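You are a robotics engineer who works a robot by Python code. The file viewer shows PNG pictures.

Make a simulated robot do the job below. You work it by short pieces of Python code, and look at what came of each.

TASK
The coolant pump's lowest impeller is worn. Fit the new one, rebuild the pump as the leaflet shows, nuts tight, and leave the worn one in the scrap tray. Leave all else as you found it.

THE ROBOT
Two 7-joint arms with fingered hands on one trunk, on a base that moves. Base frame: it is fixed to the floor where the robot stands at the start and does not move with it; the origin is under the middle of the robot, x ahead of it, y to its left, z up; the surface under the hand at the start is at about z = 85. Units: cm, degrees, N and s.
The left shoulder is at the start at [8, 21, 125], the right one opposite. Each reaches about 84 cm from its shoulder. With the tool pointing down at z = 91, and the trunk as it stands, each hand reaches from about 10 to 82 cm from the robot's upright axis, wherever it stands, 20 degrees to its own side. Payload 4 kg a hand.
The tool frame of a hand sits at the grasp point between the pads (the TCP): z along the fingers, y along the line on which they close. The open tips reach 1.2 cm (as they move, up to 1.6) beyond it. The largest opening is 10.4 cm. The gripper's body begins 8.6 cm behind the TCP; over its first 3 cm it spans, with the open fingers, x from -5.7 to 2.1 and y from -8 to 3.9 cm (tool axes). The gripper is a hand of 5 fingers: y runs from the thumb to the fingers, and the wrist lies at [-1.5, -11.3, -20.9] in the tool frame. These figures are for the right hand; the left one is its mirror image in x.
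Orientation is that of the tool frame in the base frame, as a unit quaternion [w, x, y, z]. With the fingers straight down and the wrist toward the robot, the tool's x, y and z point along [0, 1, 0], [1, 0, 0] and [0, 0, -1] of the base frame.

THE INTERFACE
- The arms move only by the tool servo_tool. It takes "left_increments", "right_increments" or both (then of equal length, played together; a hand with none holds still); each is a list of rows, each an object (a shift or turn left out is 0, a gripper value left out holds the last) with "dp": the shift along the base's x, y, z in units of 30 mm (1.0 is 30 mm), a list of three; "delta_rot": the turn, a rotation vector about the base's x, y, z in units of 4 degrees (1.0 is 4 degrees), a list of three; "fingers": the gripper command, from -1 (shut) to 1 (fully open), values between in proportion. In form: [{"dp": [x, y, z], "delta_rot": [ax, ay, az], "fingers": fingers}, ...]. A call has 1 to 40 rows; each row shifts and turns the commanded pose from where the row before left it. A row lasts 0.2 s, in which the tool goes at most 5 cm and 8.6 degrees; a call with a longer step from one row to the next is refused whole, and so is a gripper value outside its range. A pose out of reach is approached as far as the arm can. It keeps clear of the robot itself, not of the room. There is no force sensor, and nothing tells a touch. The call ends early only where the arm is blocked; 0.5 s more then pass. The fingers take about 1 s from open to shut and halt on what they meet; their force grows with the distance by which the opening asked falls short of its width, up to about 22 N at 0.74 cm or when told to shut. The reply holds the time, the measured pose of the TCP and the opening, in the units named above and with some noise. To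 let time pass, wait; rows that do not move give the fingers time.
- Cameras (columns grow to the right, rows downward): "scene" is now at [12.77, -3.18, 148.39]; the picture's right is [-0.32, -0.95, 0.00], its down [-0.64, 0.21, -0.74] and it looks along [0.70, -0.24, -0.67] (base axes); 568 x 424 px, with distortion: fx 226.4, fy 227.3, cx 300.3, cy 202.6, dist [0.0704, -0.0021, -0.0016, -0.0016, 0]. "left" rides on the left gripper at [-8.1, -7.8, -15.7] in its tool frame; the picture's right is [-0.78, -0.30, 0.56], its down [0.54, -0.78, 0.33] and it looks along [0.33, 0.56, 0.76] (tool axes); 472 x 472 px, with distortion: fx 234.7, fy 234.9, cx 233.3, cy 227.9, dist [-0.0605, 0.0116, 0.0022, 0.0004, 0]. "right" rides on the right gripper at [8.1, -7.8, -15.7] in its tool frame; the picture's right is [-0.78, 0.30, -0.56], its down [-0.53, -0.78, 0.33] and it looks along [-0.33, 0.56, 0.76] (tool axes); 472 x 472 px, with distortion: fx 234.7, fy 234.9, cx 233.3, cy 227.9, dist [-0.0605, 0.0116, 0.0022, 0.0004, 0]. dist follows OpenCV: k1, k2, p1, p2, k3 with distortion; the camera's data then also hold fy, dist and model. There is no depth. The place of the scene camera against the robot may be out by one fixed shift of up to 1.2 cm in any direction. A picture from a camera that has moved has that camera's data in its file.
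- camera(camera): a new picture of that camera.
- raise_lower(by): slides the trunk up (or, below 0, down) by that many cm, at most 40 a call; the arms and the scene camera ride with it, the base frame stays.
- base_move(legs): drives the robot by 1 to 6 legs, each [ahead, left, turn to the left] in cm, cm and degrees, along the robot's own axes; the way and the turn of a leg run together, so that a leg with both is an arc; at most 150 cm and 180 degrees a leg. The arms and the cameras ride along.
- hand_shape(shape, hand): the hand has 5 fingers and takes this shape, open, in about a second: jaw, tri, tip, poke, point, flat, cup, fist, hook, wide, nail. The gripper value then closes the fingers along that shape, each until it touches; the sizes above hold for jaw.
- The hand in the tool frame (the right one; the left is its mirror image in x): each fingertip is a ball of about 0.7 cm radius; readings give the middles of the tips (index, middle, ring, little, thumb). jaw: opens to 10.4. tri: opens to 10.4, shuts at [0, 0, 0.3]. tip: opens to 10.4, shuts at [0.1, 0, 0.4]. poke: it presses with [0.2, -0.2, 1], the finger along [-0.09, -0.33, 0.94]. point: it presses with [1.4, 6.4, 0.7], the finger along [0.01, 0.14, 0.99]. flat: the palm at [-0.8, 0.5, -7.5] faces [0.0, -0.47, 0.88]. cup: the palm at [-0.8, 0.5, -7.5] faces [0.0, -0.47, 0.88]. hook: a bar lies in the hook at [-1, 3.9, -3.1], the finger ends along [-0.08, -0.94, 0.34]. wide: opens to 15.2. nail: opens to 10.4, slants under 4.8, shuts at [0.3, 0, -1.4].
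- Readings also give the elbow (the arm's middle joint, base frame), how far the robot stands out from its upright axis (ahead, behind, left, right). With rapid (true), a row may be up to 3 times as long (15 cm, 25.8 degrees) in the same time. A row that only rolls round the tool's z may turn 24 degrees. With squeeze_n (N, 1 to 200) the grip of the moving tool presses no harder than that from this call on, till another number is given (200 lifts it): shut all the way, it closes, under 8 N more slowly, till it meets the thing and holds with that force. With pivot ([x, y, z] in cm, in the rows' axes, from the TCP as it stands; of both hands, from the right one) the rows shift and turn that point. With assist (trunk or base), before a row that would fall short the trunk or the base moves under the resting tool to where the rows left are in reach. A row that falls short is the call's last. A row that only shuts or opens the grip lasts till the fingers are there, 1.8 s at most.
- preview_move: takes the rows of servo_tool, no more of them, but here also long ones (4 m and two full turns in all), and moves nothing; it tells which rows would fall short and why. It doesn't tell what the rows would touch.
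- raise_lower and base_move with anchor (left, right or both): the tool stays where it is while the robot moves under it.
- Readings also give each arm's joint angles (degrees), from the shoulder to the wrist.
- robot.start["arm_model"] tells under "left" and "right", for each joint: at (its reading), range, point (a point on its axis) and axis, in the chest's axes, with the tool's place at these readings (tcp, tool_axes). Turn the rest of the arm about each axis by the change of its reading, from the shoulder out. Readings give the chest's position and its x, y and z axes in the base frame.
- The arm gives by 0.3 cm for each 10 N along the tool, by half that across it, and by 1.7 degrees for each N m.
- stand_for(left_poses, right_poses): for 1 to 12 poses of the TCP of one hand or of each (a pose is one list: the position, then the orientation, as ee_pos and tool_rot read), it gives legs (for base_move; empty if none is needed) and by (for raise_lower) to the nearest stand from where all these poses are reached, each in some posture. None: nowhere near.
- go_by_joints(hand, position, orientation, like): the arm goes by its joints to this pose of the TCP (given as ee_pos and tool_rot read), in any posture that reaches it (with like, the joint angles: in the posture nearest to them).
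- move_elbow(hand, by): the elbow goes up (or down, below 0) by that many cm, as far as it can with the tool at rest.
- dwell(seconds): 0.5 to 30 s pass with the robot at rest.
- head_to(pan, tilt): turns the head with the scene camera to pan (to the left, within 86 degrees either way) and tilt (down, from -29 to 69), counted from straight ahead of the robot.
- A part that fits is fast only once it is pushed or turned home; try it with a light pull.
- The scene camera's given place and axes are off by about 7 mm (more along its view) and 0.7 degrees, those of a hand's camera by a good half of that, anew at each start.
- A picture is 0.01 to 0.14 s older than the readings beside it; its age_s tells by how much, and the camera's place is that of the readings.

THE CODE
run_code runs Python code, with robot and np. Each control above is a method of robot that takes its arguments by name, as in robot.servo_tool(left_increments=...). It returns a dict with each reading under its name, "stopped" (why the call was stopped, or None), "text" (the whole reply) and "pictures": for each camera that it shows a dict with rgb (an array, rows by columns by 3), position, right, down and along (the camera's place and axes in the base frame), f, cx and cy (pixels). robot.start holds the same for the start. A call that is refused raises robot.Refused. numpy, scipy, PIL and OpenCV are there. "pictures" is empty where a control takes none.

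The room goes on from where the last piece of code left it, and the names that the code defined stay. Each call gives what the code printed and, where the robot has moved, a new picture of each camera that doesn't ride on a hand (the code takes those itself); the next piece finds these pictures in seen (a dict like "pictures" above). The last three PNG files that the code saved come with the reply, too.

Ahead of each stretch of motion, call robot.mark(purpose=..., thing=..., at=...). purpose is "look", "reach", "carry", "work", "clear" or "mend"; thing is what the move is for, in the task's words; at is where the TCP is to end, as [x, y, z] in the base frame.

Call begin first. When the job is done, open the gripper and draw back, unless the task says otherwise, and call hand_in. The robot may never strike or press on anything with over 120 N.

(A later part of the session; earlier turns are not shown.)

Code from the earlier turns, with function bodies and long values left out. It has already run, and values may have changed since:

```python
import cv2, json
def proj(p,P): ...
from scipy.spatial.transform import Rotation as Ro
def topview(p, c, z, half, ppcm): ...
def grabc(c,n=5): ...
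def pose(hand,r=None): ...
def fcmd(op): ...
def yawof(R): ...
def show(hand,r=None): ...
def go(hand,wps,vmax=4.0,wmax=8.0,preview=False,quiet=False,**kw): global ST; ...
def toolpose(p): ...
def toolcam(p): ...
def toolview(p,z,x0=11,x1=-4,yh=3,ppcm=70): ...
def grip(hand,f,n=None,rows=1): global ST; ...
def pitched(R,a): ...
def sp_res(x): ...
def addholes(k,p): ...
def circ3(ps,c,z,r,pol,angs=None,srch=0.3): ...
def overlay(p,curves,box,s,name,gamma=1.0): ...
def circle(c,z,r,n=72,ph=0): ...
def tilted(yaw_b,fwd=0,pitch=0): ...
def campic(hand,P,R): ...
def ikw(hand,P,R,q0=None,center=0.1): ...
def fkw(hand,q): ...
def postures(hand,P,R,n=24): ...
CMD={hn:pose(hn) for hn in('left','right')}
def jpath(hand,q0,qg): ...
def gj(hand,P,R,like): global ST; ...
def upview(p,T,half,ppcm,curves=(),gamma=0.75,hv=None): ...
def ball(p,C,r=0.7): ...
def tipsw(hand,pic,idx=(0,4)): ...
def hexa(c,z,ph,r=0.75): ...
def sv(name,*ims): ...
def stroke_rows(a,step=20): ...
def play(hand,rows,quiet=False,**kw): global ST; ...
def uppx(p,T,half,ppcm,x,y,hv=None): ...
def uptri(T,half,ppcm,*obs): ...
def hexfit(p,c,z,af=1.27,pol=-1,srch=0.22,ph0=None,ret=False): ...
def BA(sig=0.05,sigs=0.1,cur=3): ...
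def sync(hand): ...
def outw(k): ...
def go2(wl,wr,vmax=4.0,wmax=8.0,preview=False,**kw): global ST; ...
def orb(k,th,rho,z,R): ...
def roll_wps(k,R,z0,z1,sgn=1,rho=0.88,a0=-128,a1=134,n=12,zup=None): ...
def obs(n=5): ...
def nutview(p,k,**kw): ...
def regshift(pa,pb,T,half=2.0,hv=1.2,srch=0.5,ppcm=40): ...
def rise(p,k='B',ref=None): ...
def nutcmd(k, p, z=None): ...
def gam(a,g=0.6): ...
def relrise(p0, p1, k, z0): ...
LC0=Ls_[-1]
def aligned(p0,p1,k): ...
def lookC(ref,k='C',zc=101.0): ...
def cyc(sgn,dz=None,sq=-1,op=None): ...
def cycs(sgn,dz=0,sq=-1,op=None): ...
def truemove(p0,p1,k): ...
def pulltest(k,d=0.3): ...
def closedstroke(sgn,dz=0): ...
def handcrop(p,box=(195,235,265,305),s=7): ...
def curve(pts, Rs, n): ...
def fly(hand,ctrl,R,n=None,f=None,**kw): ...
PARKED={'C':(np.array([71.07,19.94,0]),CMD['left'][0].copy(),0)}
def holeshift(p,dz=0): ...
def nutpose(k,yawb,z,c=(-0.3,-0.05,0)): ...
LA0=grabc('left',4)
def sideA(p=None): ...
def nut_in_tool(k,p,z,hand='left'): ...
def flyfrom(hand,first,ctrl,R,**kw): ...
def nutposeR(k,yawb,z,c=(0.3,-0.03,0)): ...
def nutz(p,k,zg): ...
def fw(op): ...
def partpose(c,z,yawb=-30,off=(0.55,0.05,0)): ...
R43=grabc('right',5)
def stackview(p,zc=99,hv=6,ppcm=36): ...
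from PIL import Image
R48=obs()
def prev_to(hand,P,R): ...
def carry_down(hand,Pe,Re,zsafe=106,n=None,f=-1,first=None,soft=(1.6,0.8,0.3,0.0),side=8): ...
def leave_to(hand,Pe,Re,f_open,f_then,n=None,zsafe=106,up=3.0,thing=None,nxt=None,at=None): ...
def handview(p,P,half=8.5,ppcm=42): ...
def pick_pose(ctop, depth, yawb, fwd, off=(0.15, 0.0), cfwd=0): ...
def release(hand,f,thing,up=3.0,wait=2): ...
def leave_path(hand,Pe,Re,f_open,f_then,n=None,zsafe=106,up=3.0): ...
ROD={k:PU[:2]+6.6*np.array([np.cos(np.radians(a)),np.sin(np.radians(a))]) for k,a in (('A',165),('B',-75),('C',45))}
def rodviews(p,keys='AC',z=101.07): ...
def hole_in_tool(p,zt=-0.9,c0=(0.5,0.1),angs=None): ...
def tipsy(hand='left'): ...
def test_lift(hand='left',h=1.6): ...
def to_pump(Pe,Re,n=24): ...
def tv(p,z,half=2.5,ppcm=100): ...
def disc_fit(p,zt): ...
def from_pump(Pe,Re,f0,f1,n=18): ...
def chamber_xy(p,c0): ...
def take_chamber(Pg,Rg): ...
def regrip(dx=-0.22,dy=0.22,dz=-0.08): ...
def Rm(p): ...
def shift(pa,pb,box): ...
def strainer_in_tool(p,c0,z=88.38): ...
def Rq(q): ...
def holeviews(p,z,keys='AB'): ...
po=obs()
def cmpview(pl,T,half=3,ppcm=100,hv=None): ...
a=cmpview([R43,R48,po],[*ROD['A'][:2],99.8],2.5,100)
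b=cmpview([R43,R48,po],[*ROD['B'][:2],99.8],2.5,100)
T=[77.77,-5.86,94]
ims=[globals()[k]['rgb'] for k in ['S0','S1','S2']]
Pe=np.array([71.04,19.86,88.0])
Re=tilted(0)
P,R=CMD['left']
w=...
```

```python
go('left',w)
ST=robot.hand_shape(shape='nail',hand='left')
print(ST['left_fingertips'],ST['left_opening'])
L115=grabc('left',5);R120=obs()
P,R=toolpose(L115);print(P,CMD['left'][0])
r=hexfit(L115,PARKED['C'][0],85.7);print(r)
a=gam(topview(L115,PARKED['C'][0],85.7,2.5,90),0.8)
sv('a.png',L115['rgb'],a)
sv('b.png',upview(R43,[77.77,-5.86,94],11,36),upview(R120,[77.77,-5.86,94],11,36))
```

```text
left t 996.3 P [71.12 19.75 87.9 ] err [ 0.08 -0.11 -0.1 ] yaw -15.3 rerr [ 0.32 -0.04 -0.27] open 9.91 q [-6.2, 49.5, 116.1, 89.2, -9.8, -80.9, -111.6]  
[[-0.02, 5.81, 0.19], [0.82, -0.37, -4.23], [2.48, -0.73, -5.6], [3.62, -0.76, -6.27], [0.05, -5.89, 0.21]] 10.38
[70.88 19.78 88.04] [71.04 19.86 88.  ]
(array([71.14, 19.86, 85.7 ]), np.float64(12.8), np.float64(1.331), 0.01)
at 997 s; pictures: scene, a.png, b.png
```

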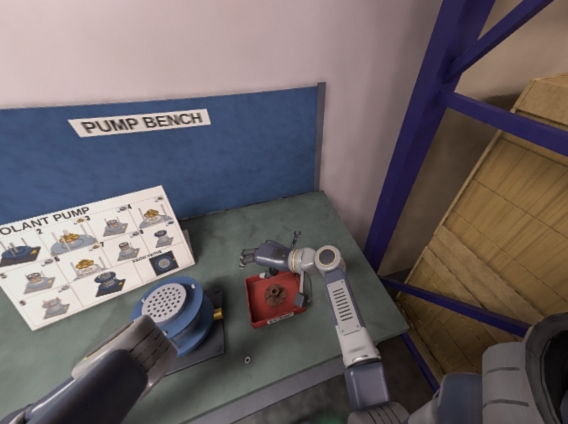

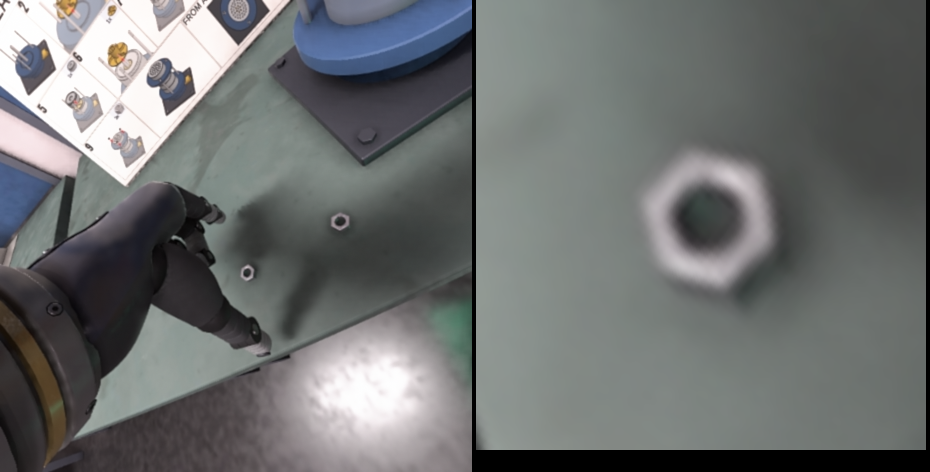

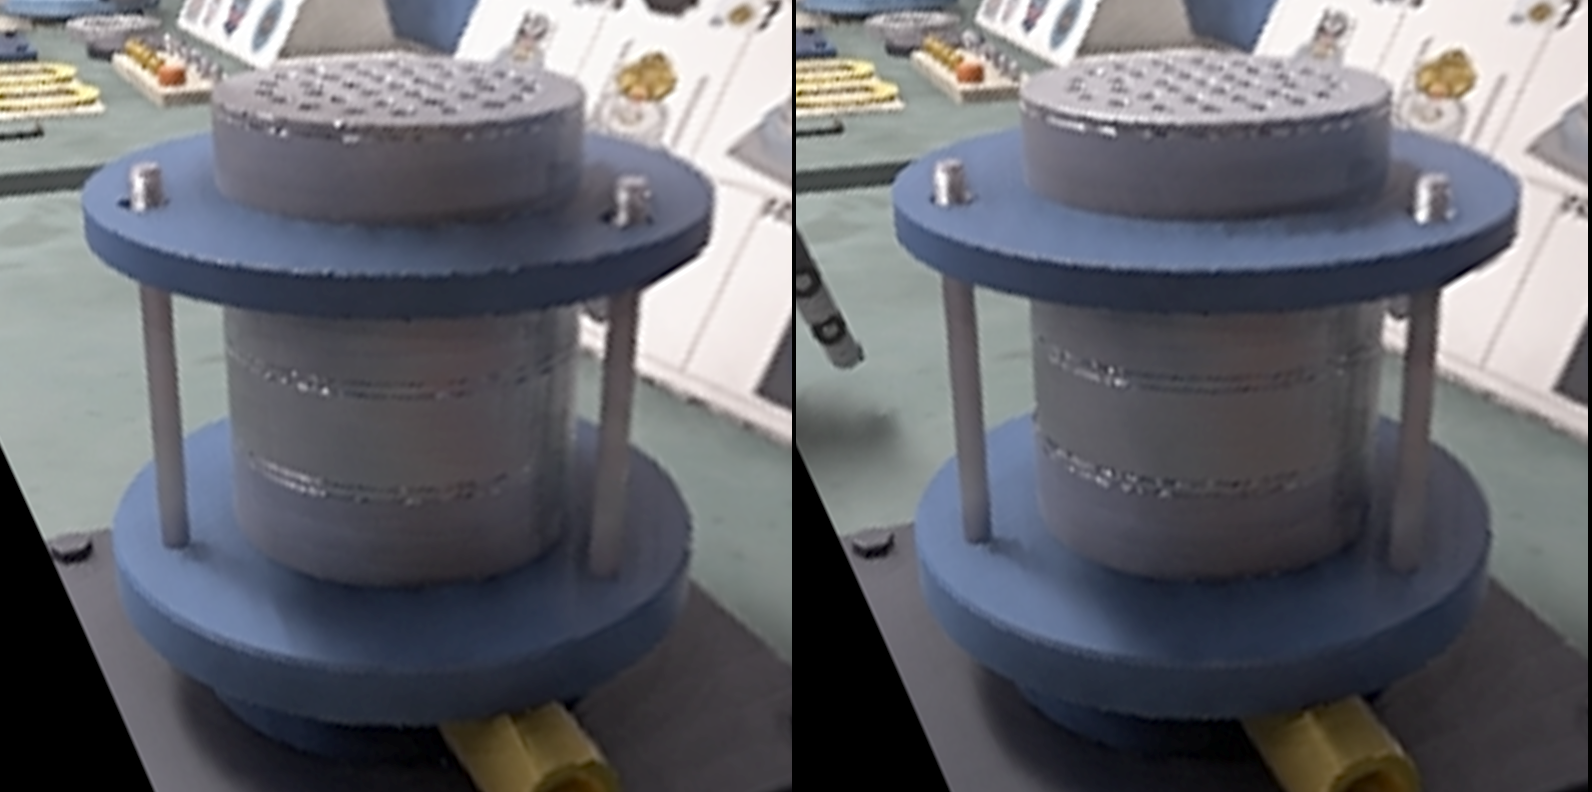

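```python
def aim(hand,p,X,Rn,c):
    """command position that puts world point X (as seen in picture p) at tool point c, with orientation Rn"""
    P,R=toolpose(p);off=P-CMD[hand][0];off[2]=0
    return np.array(X,float)-Rn@np.array(c,float)-off
Rn=tilted(-2);Pn=aim('left',L115,[r[0][0],r[0][1],0],Rn,(-0.3,0.04,0));print(Pn)
f23=fcmd(2.3)
go('left',[(Pn+[0,0,z],Rn,f23) for z in (87.6,87.2,86.8,86.3,85.7,85.2)])
L116=grabc('left',5);P,R=toolpose(L116);print(P,ST['left_fingertips'])
r=hexfit(L116,PARKED['C'][0],85.7);print(r,R.T@(r[0]-P))
sv('a.png',L116['rgb'],tv(L116,P[2]-85.7))
```

```text
[71.34 20.23  0.  ]
left t 999.6 P [71.32 20.2  85.09] err [-0.02 -0.03 -0.11] yaw -17.2 rerr [ 0.18  0.14 -0.15] open 2.22 q [-3.5, 46.1, 114.8, 82.3, -8.2, -78.2, -113.1]  
[71.11 20.13 85.1 ] [[-0.29, 1.77, -1.43], [0.86, -0.4, -4.84], [2.51, -0.77, -5.52], [3.62, -0.76, -6.27], [-0.23, -1.92, -1.45]]
(array([71.01, 19.71, 85.7 ]), np.float64(13.6), np.float64(1.343), 0.007) [-0.43  0.03 -0.6 ]
at 1000 s; pictures: scene, a.png
```

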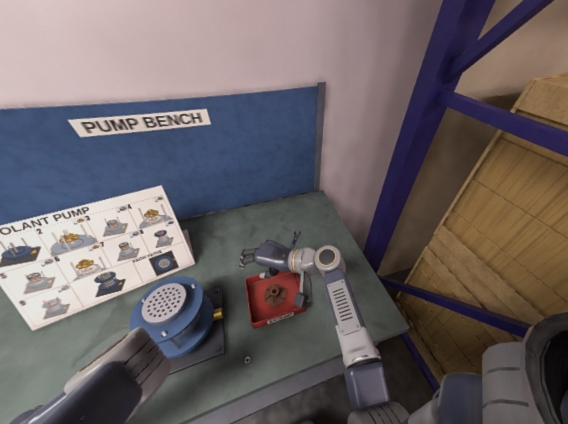

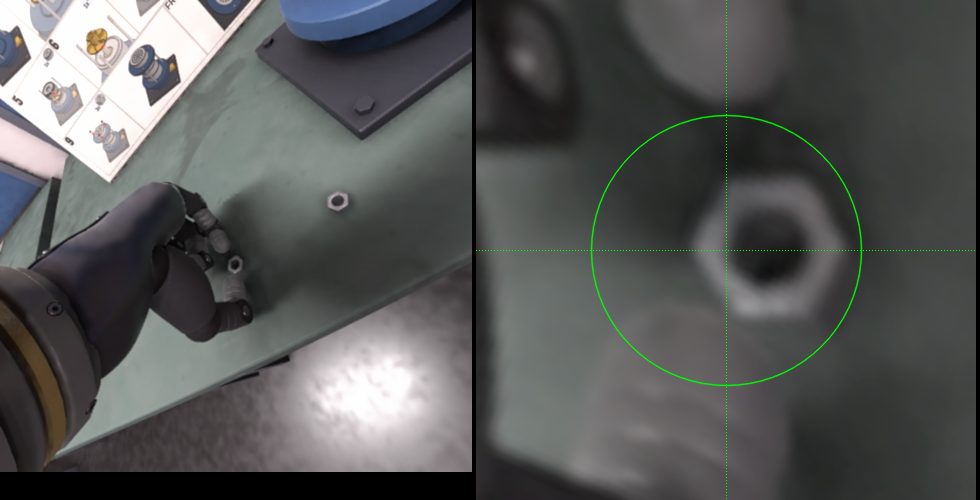

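```python
Pn=aim('left',L116,[r[0][0],r[0][1],0],Rn,(-0.32,0.02,0));print(Pn)
go('left',[(Pn+[0,0,84.8],Rn,f23),(Pn+[0,0,84.47],Rn,f23)])
grip('left',-1,5)
L117=grabc('left',4);P,R=toolpose(L117);r=hexfit(L117,PARKED['C'][0],85.7);print(P,r,R.T@(r[0]-P))
sv('a.png',L117['rgb'],tv(L117,P[2]-85.7))
```

```text
[71.32 20.13  0.  ]
left t 1000.2 P [71.29 20.02 84.51] err [-0.03 -0.11  0.04] yaw -17.2 rerr [ 0.18  0.14 -0.15] open 2.23 q [-3.1, 46.1, 115.7, 81.0, -8.2, -77.0, -114.2]  
left t 1001.7 P [71.27 20.02 84.36] err [-0.05 -0.11 -0.11] yaw -17.2 rerr [ 0.18  0.14 -0.15] open 0.89 q [-3.1, 46.1, 115.7, 81.1, -8.3, -77.1, -114.1]  
[-0.35, 1.12, -1.22] [-0.3, -1.32, -1.62]
[71.14 20.02 84.46] (array([70.87, 19.79, 85.7 ]), np.float64(13.2), np.float64(1.398), 0.003) [-0.3  -0.19 -1.24]
at 1002 s; pictures: scene, a.png
```

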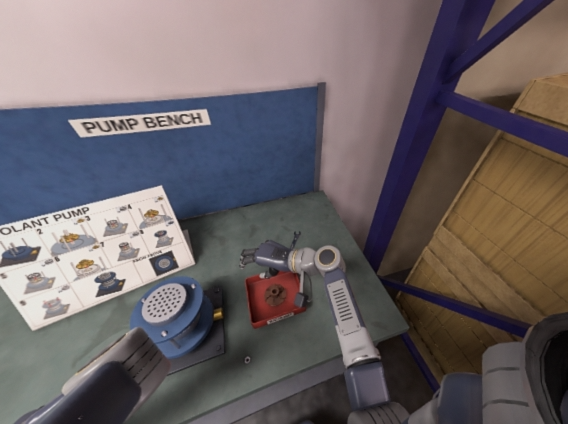

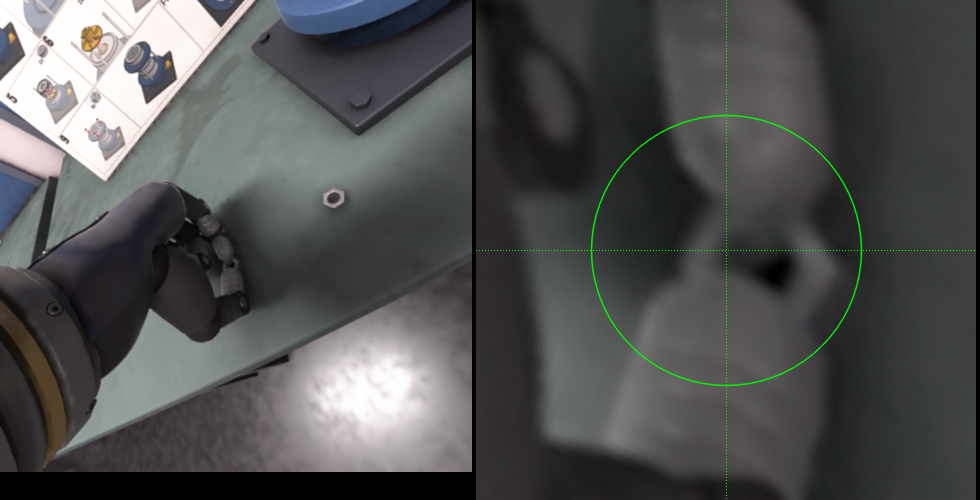

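```python
robot.mark(purpose='carry',thing='first nut',at=[82.3,-1.2,100.2])
play('left',[{'dp':[0,0,0.8/3]}]*4)
print(ST['left_fingertips'])
L118=grabc('left',6)
def zoom(p,box=(200,230,270,300),s=7): return gam(np.array(Image.fromarray(p['rgb']).crop(box).resize(((box[2]-box[0])*s,(box[3]-box[1])*s),Image.BICUBIC)),0.65)
sv('a.png',zoom(L117),zoom(L118),zoom(LC0),zoom(LA0))
sv('b.png',L118['rgb'],LC0['rgb'],LA0['rgb'])
```

```text
left t 1002.9 P [71.26 20.08 87.66] err [-0.06 -0.05 -0.01] yaw -17.2 rerr [ 0.32 -0.05 -0.15] open 0.82 q [-4.7, 48.1, 113.9, 87.0, -9.7, -81.5, -111.8]  
[[-0.46, 0.97, -1.38], [0.94, -0.33, -5.7], [2.45, -0.53, -6.46], [3.69, -0.55, -6.95], [-0.28, -1.31, -1.45]]
at 1003 s; pictures: scene, a.png, b.png
```

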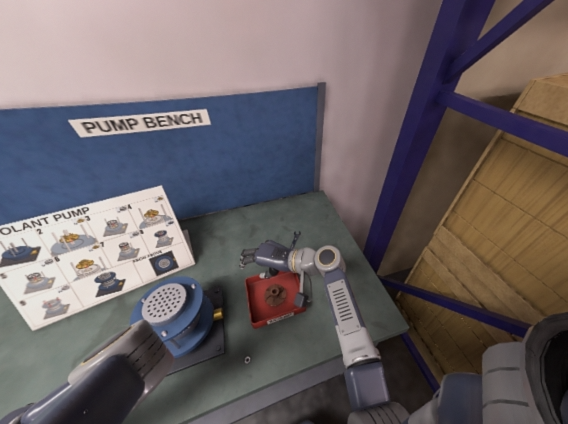

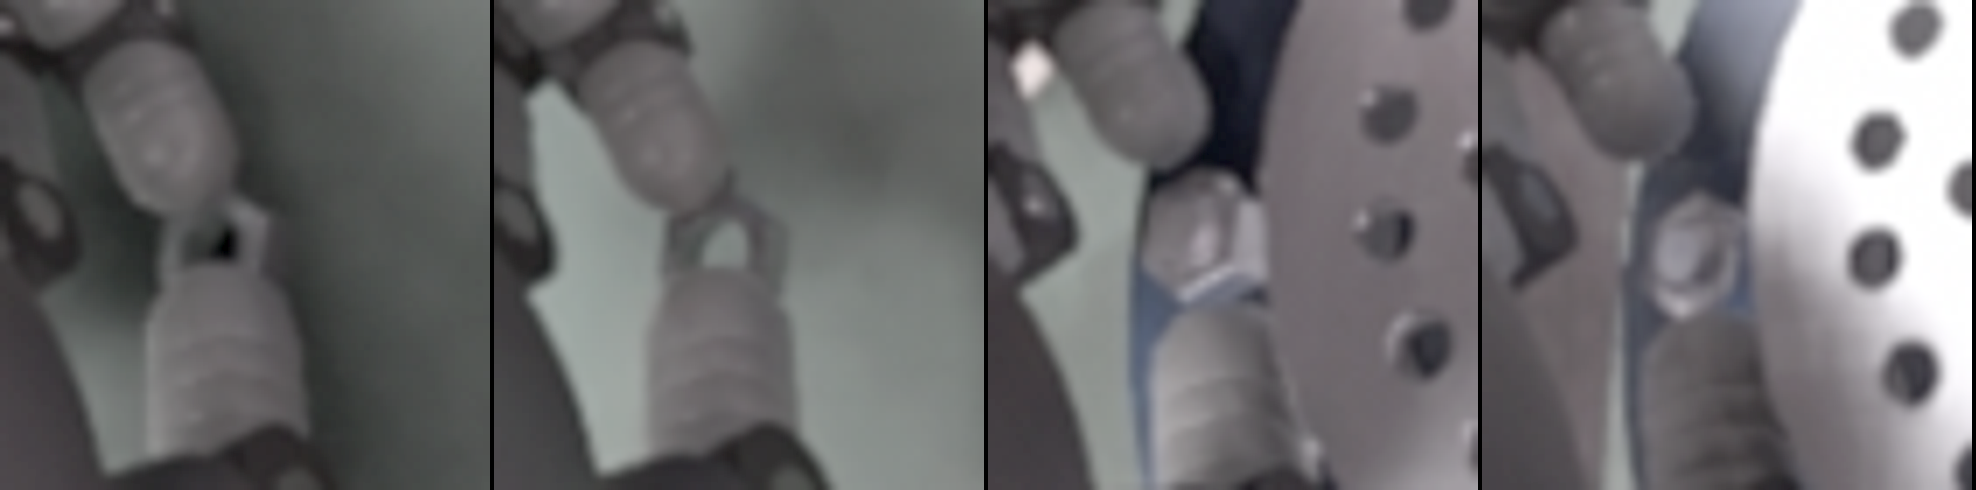

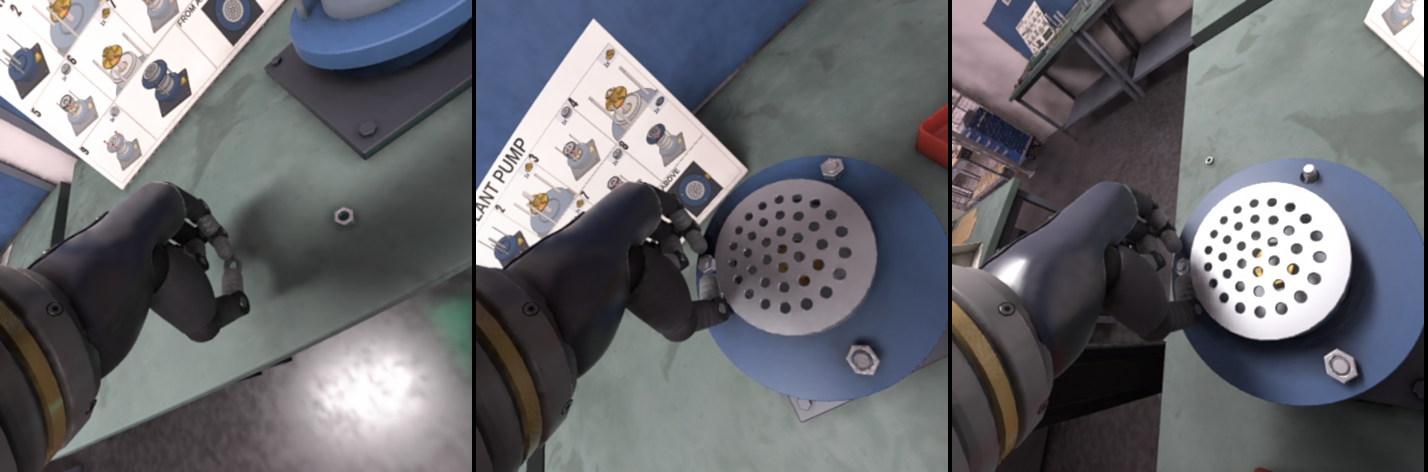

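```python
L118=grabc('left',16)
def nutwire(c,rv,ph=0,h=0.65,rb=0.35):
    Rn_=Ro.from_rotvec(np.radians(rv)).as_matrix();out=[]
    a=np.radians(ph+60*np.arange(7));t=np.linspace(0,2*np.pi,33)
    for z in(-h/2,h/2):
        out.append(np.c_[0.75*np.cos(a),0.75*np.sin(a),np.full(7,z)]@Rn_.T+c)
        out.append(np.c_[rb*np.cos(t),rb*np.sin(t),np.full(33,z)]@Rn_.T+c)
    return out
def zoomw(p,wires=(),box=(215,245,255,285),s=12,tool=True,stretch=True):
    a=np.array(Image.fromarray(p['rgb']).crop(box).resize(((box[2]-box[0])*s,(box[3]-box[1])*s),Image.BICUBIC)).astype(float)
    if stretch:
        lo,hi=np.percentile(a,0.5),np.percentile(a,99.5);a=np.clip((a-lo)/(hi-lo),0,1)*255
    a=np.ascontiguousarray(a.astype(np.uint8));q=toolcam(p) if tool else p
    for i,w_ in enumerate(wires):
        uv=(proj(q,w_)-[box[0]-0.5,box[1]-0.5])*s
        cv2.polylines(a,[np.round(uv*16).astype(np.int32)],False,(0,255,0) if i%4<2 else (255,0,0),1,cv2.LINE_AA,4)
    return a
row1=np.hstack([zoomw(L116),zoomw(L116,nutwire([-0.43,0.03,-0.28],[0,0,0])),zoomw(L117,nutwire([-0.3,-0.19,-0.92],[0,0,0])),zoomw(L117)])
row2=np.hstack([zoomw(L118),zoomw(L118,nutwire([-0.4,-0.19,-0.92],[0,0,0])),zoomw(L118,nutwire([-0.4,-0.19,-0.92],[0,15,0])),zoomw(L118,nutwire([-0.4,-0.19,-0.92],[0,-15,0]))])
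sv('a.png',np.vstack([row1,row2]))
```

```text
at 1003 s; pictures: a.png
```

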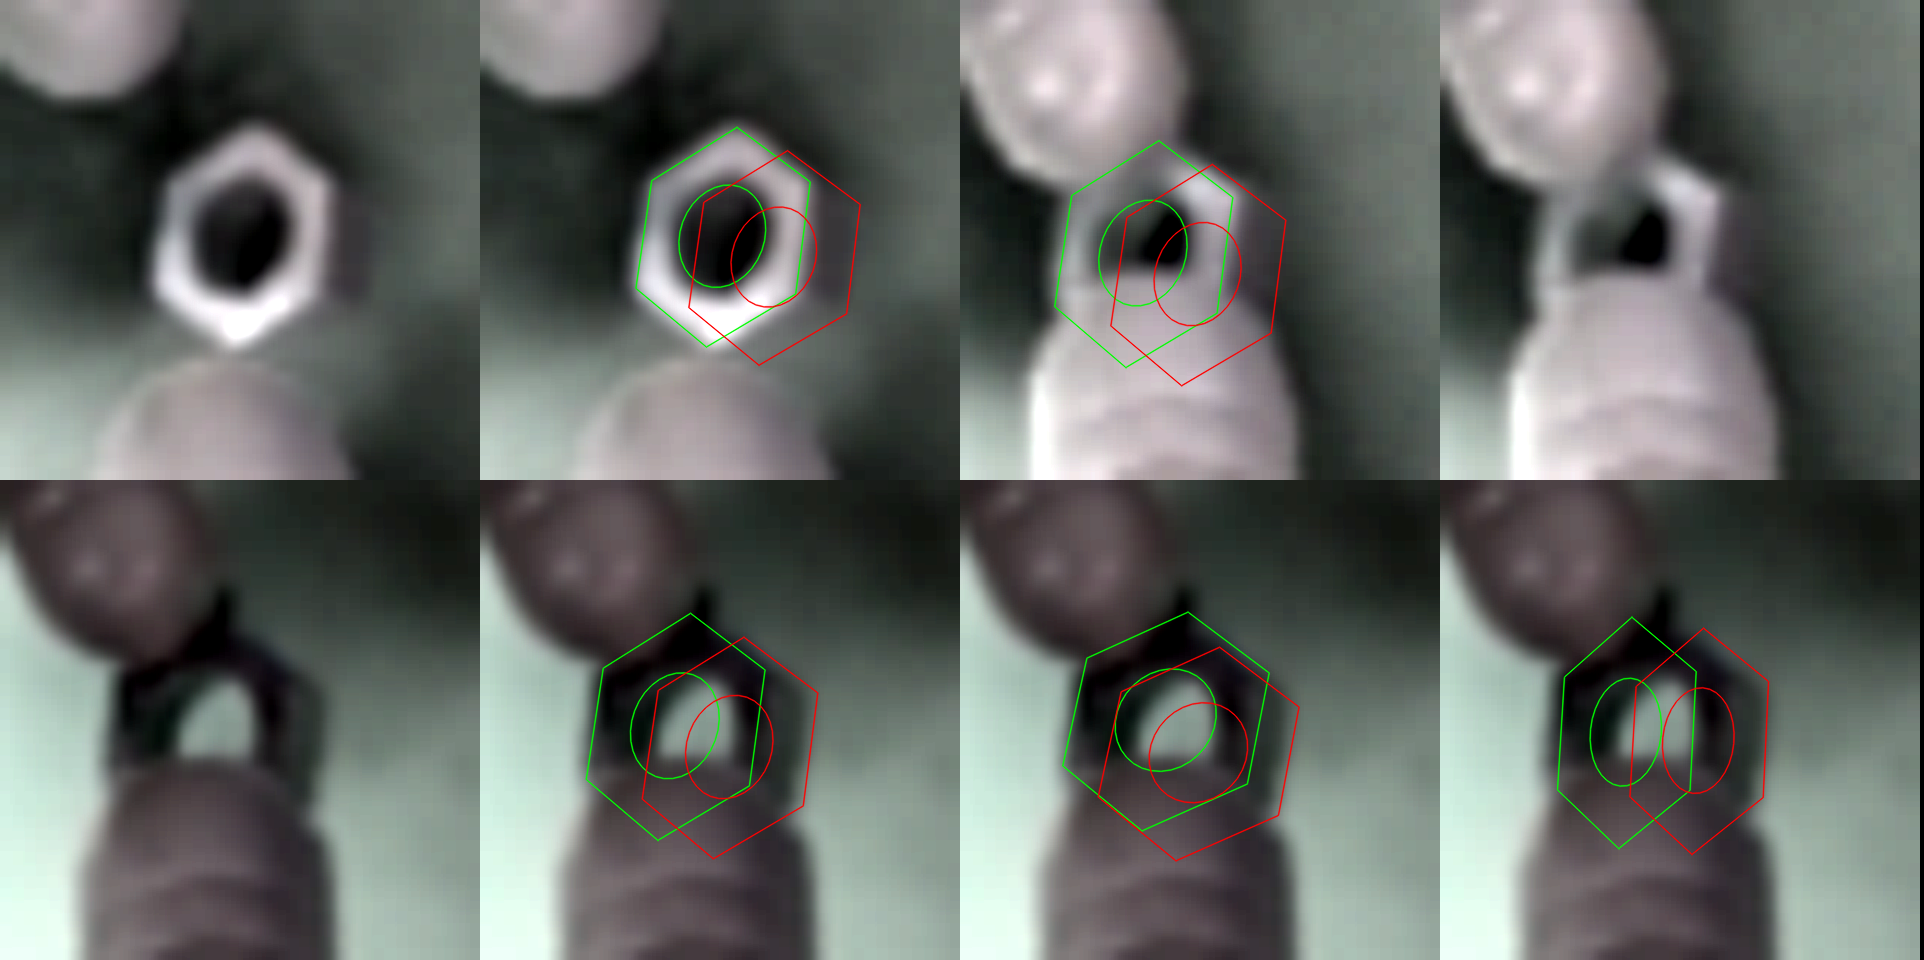

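```python
cn=np.array([-0.36,-0.17,0])
Rn=tilted(-5);Pn=np.r_[ROD['C'],0]-Rn@cn+[0.1,0.03,0];print(Pn)
P,R=CMD['left'];Pe=Pn+[0,0,101.4]
w=fly('left',[P+[0,0,12],P*[1,1,0]+[3,-3,107],Pe+[0,1,7],Pe+[0,0,1.2]],Rn,n=14,f=-1)+[(Pe+[0,0,0.5],Rn,-1),(Pe,Rn,-1)]
print(np.array([x[0] for x in w]).round(1).tolist())
print(ikw('left',Pe,Rn),ikw('left',Pe,tilted(-65)))
go('left',w,preview=True)
```

```text
[82.82 -0.88  0.  ]
[[71.3, 20.1, 89.4], [71.5, 19.9, 91.8], [71.8, 19.5, 94.5], [72.4, 18.7, 97.3], [73.3, 17.3, 99.9], [74.5, 15.3, 102.2], [76.0, 12.7, 104.0], [77.7, 9.7, 105.2], [79.3, 6.7, 105.8], [80.7, 3.9, 105.7], [81.8, 1.7, 105.2], [82.4, 0.2, 104.3], [82.8, -0.6, 103.4], [82.8, -0.9, 102.6], [82.8, -0.9, 101.9], [82.8, -0.9, 101.4]]
(array([-40.,  65.,  99.,  96., -29., -71., -73.]), np.float64(0.0), array([-21.39, -18.31, 124.35]), array([ -7.92,   8.49, 122.33])) (array([ -16.,   78.,  104.,   71.,  -53.,  -95., -128.]), np.float64(0.01), array([-13.19,  -8.77, 130.95]), array([ -0.18,  16.92, 122.33]))
16 every row is in reach
left fingertips at the last pose, as now bent (base frame): [[83.6, -1.6, 102.8], [82.8, 0.1, 107.1], [83.1, 1.6, 107.8], [83.5, 2.8, 108.3], [81.4, -0.7, 102.9]]
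at 1003 s; pictures: scene
```

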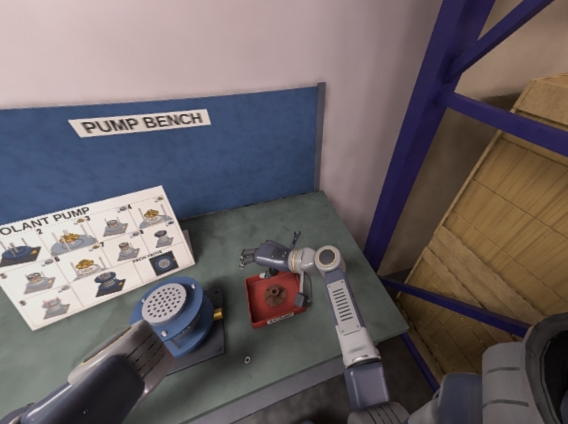

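```python
go('left',w)
print(ST['left_fingertips'])
L119=grabc('left',12);P,R=toolpose(L119);print(P)
print(holeshift(L119))
sv('a.png',L119['rgb'],zoomw(L119,box=(205,240,265,300),s=8),rodviews(L119,'ABC'))
```

```text
left t 1007.1 P [ 82.67  -0.9  101.39] err [-0.15 -0.02 -0.01] yaw -20.0 rerr [ 0.32 -0.06  0.05] open 0.81 q [-40.4, 69.1, 103.1, 97.7, -30.8, -68.8, -77.5]  
[[-0.46, 0.97, -1.38], [0.94, -0.33, -5.7], [2.45, -0.53, -6.46], [3.69, -0.55, -6.95], [-0.28, -1.31, -1.45]]
[ 82.47  -0.94 101.38]
(array([-0.02,  0.01, -0.  ]), 37)
at 1007 s; pictures: scene, a.png
```

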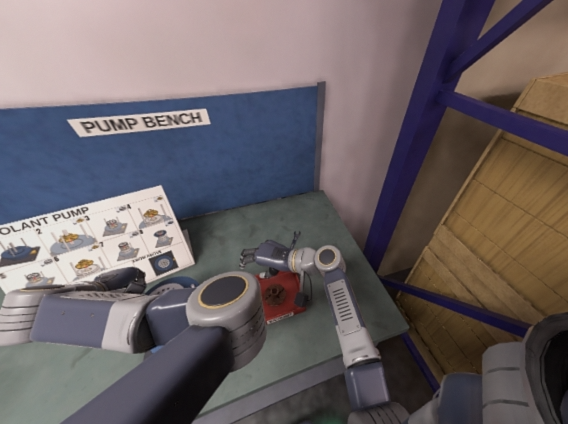

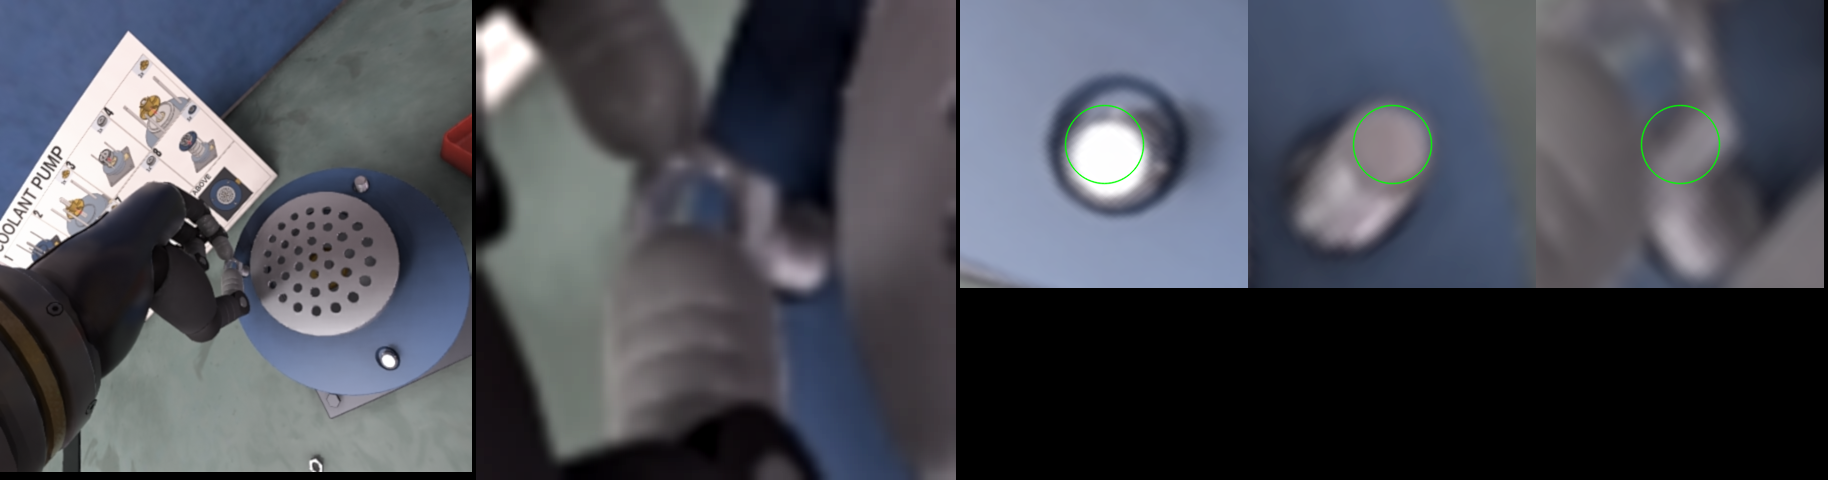

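```python
def rodwire(p,k,d=(0,0,0)):
    P,R=toolpose(p);c=np.r_[ROD[k],0]+d
    ws=[circle(c,101.07,0.33),circle(c,101.0,0.4),circle(c,100.2,0.4),circle(c,100.2,0.58)]
    return [(w_-P)@R for w_ in ws]
def nw(c,rv=(0,0,0),ph=0): return nutwire(c,rv,ph,h=0.6,rb=0.43)
box=(215,245,260,290)
sv('a.png',np.vstack([np.hstack([zoomw(L119,box=box),zoomw(L119,nw([-0.36,-0.17,-0.92]),box=box),zoomw(L119,rodwire(L119,'C'),box=box)]),
  np.hstack([zoomw(L118,box=box),zoomw(L118,nw([-0.36,-0.17,-0.92]),box=box),zoomw(L116,nw([-0.43,0.03,-0.3]),box=box)])]))
```

```text
at 1007 s; pictures: a.png
```

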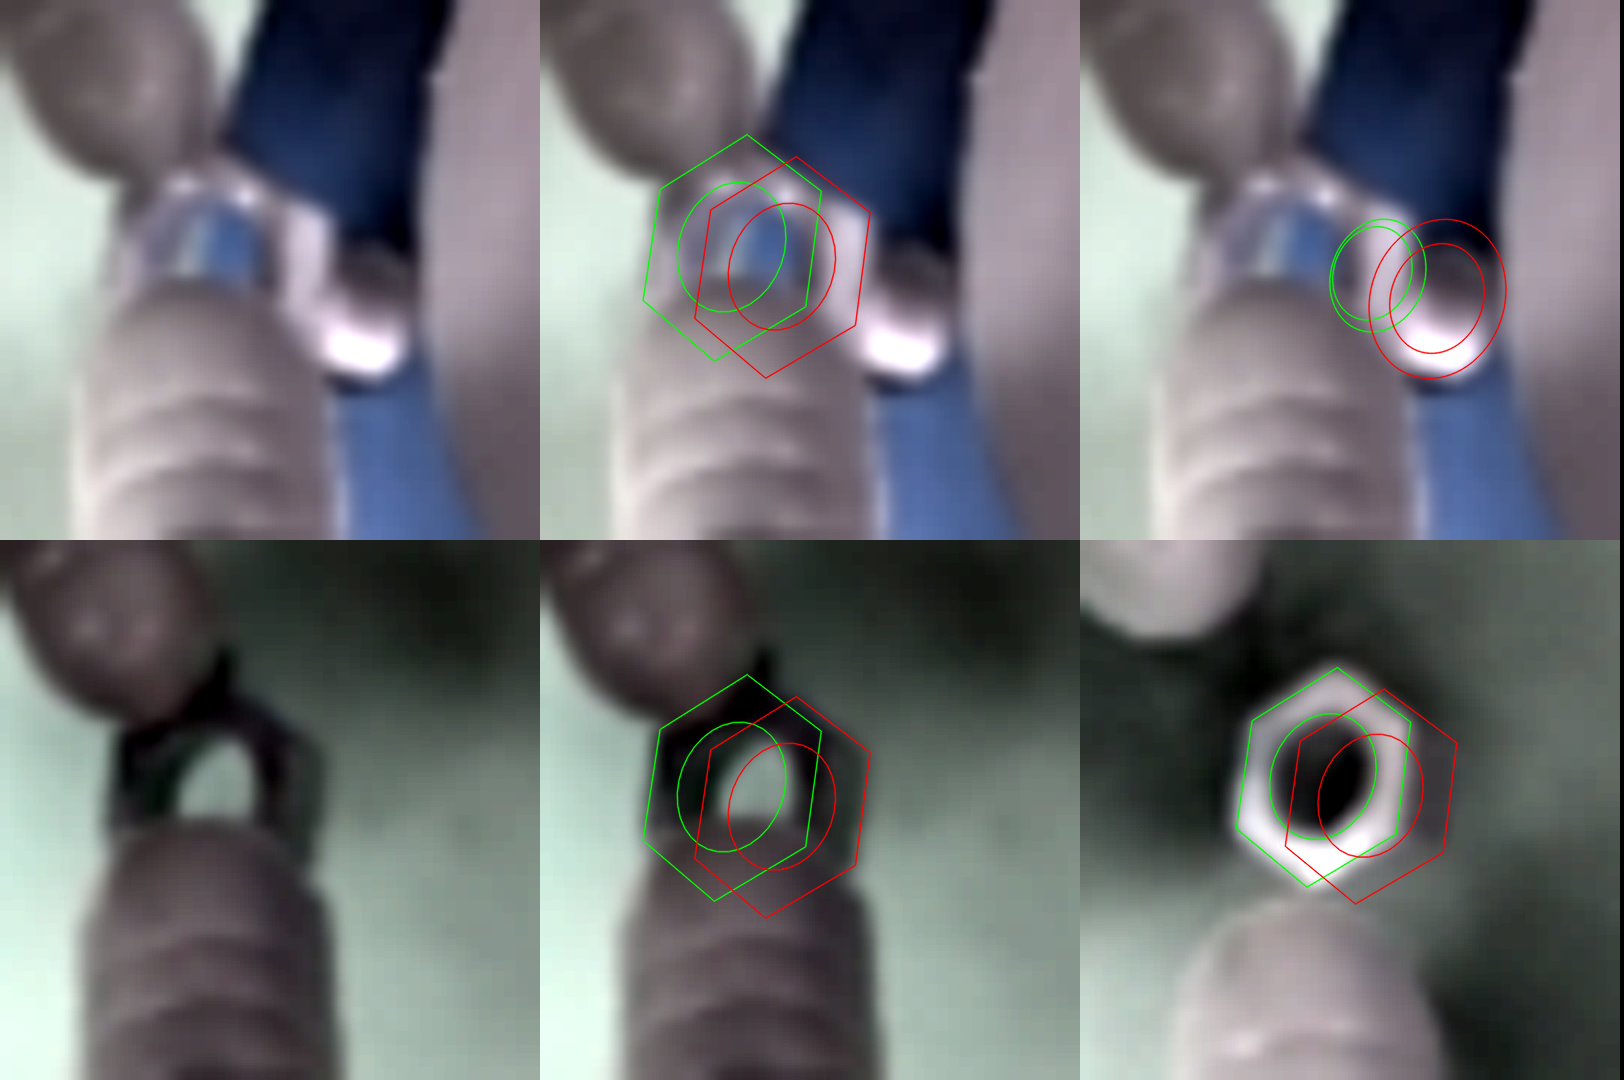

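```python
Pn=CMD['left'][0]*[1,1,0]+[0.2,0.1,0]
go('left',[(Pn+[0,0,101.0],Rn,-1),(Pn+[0,0,100.62],Rn,-1)])
L120=grabc('left',12);P,R=toolpose(L120);sh=holeshift(L120)[0];print(P,sh,ST['left_fingertips'])
d=np.array([-0.056,0.079,0])+sh-[-0.02,0.01,0]
print('rod in tool',R.T@(np.r_[ROD['C'],101.07]+d-P))
sv('a.png',np.hstack([zoomw(L120,box=box),zoomw(L120,nw([-0.36,-0.17,-0.92]),box=box),zoomw(L120,rodwire(L120,'C',d),box=box)]))
```

```text
left t 1008.0 P [ 82.85  -0.78 100.71] err [-0.17  0.    0.09] yaw -20.0 rerr [ 0.32 -0.06  0.05] open 0.82 q [-39.7, 68.2, 103.4, 96.5, -29.9, -68.2, -77.6]  
[ 82.74  -0.85 100.59] [-0.03 -0.11 -0.  ] [[-0.46, 0.97, -1.38], [0.94, -0.33, -5.7], [2.45, -0.53, -6.46], [3.69, -0.55, -6.95], [-0.28, -1.31, -1.45]]
rod in tool [-0.49 -0.22 -0.48]
at 1008 s; pictures: scene, a.png
```

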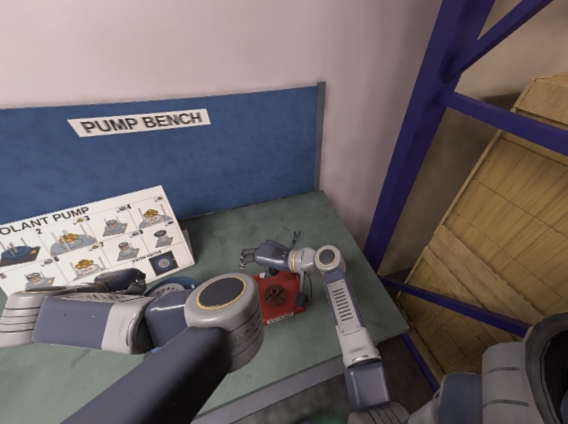

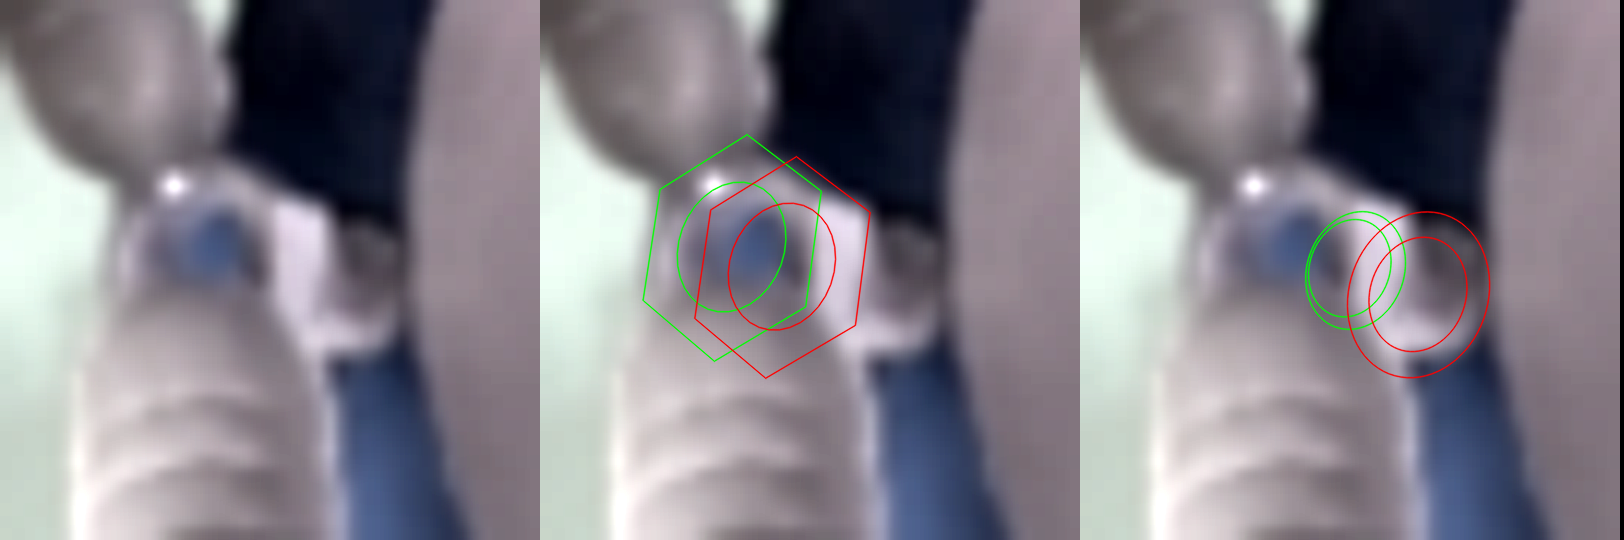

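```python
Pn=CMD['left'][0]*[1,1,0]+[-0.06,-0.09,0]
go('left',[(Pn+[0,0,z],Rn,-1) for z in (100.5,100.3,100.1)])
L121=grabc('left',12);P,R=toolpose(L121);sh=holeshift(L121)[0];print(P,sh,ST['left_fingertips'])
d=np.array([-0.036,0.069,0])+sh
print('rod in tool',R.T@(np.r_[ROD['C'],101.07]+d-P))
sv('a.png',np.hstack([zoomw(L121,box=box),zoomw(L121,nw([-0.36,-0.17,-0.92]),box=box),zoomw(L121,rodwire(L121,'C',d),box=box)]))
```

```text
left t 1008.9 P [ 82.79  -0.9  100.2 ] err [-0.17 -0.03  0.1 ] yaw -20.0 rerr [ 0.32 -0.06  0.05] open 0.9 q [-39.9, 67.7, 103.9, 96.1, -29.3, -67.7, -77.7]  
[ 82.7   -0.88 100.31] [ 0.14 -0.05 -0.  ] [[-0.46, 0.97, -1.38], [0.94, -0.33, -5.7], [2.45, -0.53, -6.46], [3.69, -0.55, -6.95], [-0.29, -1.29, -1.68]]
rod in tool [-0.33 -0.06 -0.76]
at 1009 s; pictures: scene, a.png
```

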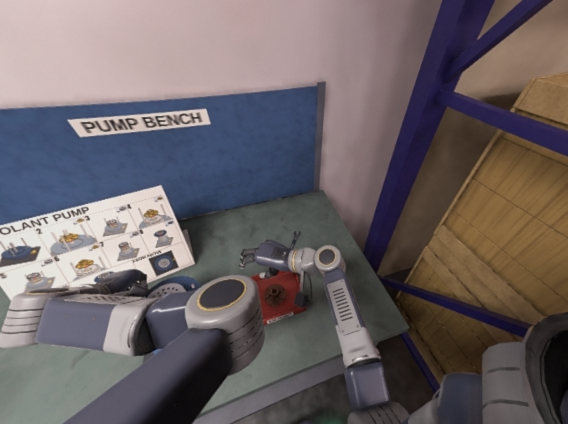

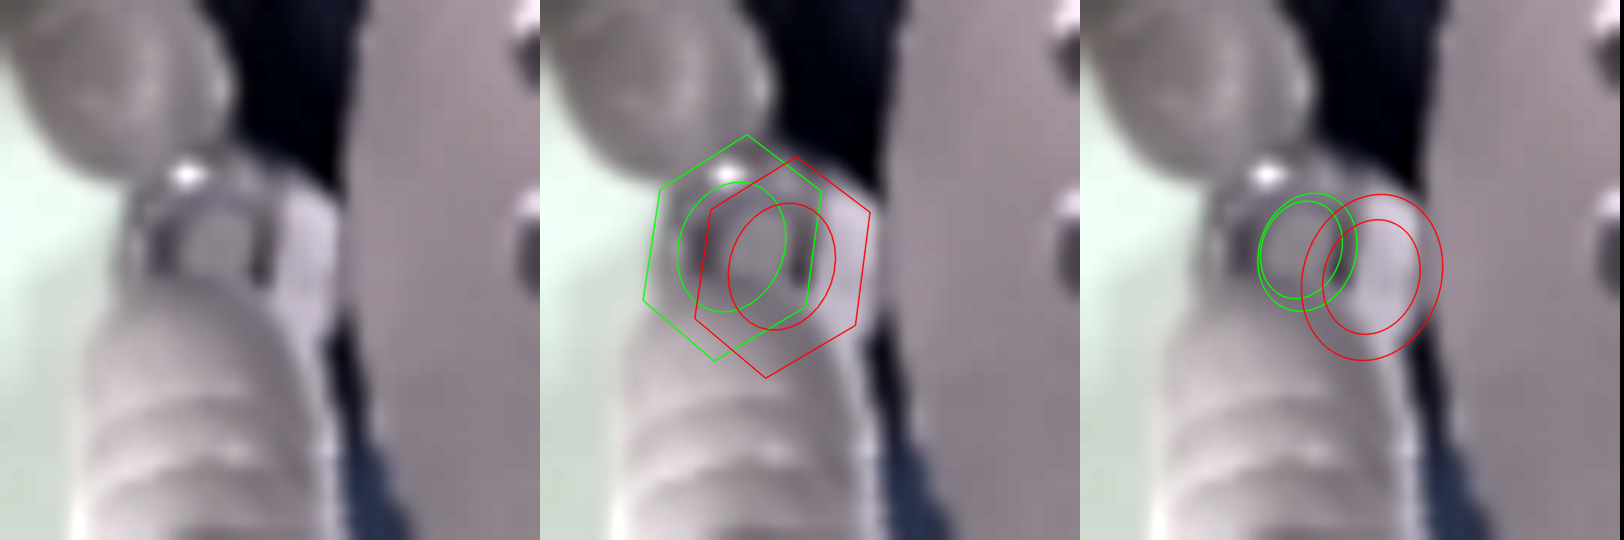

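```python
def playp(hand,rows,c,quiet=False,**kw):
    global ST
    c=np.array(c,float)
    for i in range(0,len(rows),40):
        P,R=CMD[hand];X=P+R@c
        ST=robot.servo_tool(**{hand+'_increments':rows[i:i+40]},pivot=[float(a) for a in R@c],**kw)
        if ST['stopped']:print('STOPPED',ST['stopped']);CMD[hand]=pose(hand);return False
        for r_ in rows[i:i+40]:
            X=X+3*np.array(r_.get('dp',[0,0,0]));R=Ro.from_rotvec(np.radians(4*np.array(r_.get('delta_rot',[0,0,0]),float))).as_matrix()@R
        CMD[hand]=(X-R@c,R)
    if not quiet:show(hand)
    return True
c1=(-0.33,-0.08,0)
rows=stroke_rows(-60,15)
print(robot.preview_move(left_increments=rows)['text'].split('\n')[0])
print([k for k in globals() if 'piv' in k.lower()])
```

```text
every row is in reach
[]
at 1009 s; pictures: scene
```

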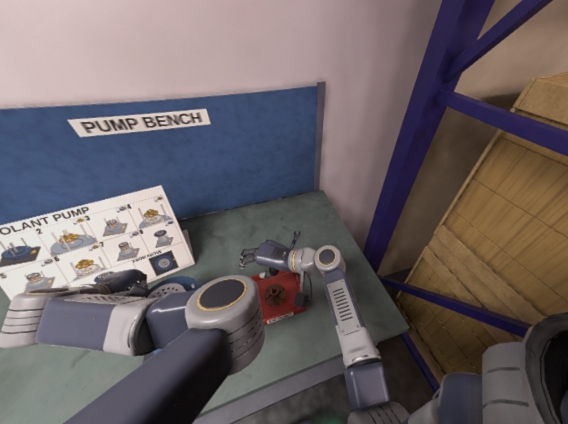

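```python
robot.mark(purpose='work',thing='first nut',at=[82.8,-1.0,99.7])
def nutlook(k,hand='left',dd=None,n=8):
    p=grabc(hand,n);P,R=toolpose(p);sh,nn=holeshift(p)
    d=(RD_[k] if dd is None else dd)+sh
    t=R.T@(np.r_[ROD[k],101.07]+d-P)
    print('TCPz %.2f'%P[2],'rod in tool',t,'n',nn,'tips',ST[hand+'_fingertips'][0],ST[hand+'_fingertips'][4],'open',ST[hand+'_opening'])
    return p,d,t
RD_={'C':np.array([-0.036,0.069,0]),'A':np.zeros(3),'B':np.zeros(3)}
try:
    playp('left',rows,c1)
except robot.Refused as e:
    print('refused',e)
L122,d,t=nutlook('C')
sv('a.png',L122['rgb'],np.hstack([zoomw(L122,box=box),zoomw(L122,rodwire(L122,'C',d),box=box)]))
```

```text
left t 1010.0 P [ 83.11  -1.28 100.18] err [-0.   -0.1   0.08] yaw -80.1 rerr [ 0.34  0.03 -0.13] open 0.89 q [-17.2, 62.4, 85.4, 70.9, -30.1, -103.1, -117.4]  
TCPz 100.30 rod in tool [-0.4  -0.06 -0.76] n 37 tips [-0.46, 0.97, -1.38] [-0.33, -1.26, -1.58] open 0.89
at 1010 s; pictures: scene, a.png
```

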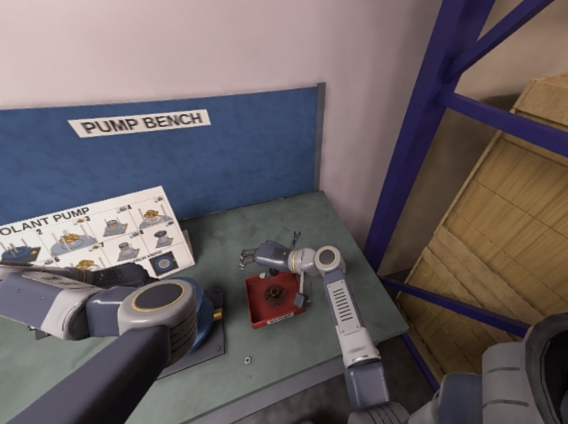

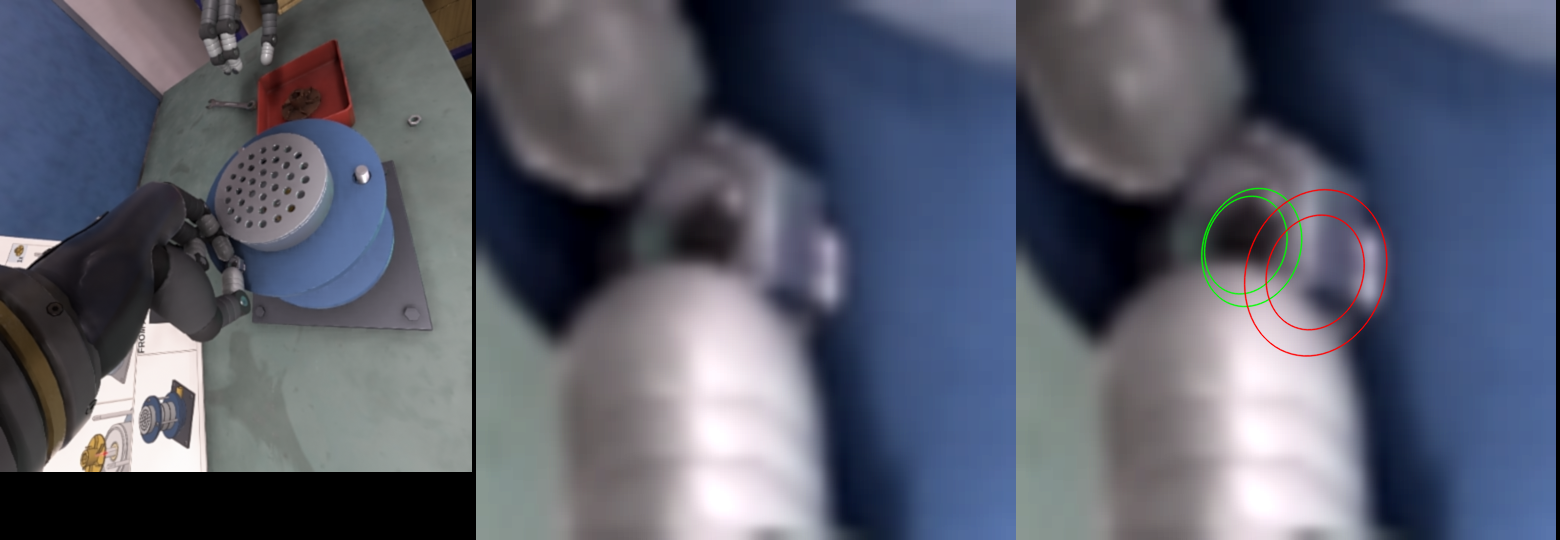

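```python
L122=grabc('left',16)
sv('a.png',np.vstack([np.hstack([zoomw(L122,box=box),zoomw(L122,nw([-0.38,-0.08,-0.95]),box=box),zoomw(L122,nw([-0.38,-0.08,-0.95],(0,-15,0)),box=box)]),
 np.hstack([gam(zoomw(L122,box=box),0.5),zoomw(L122,nw([-0.38,-0.08,-0.95],(0,0,0),-10),box=box),zoomw(L122,nw([-0.38,-0.08,-0.95],(0,0,0),10),box=box)])]))
```

```text
at 1010 s; pictures: a.png
```

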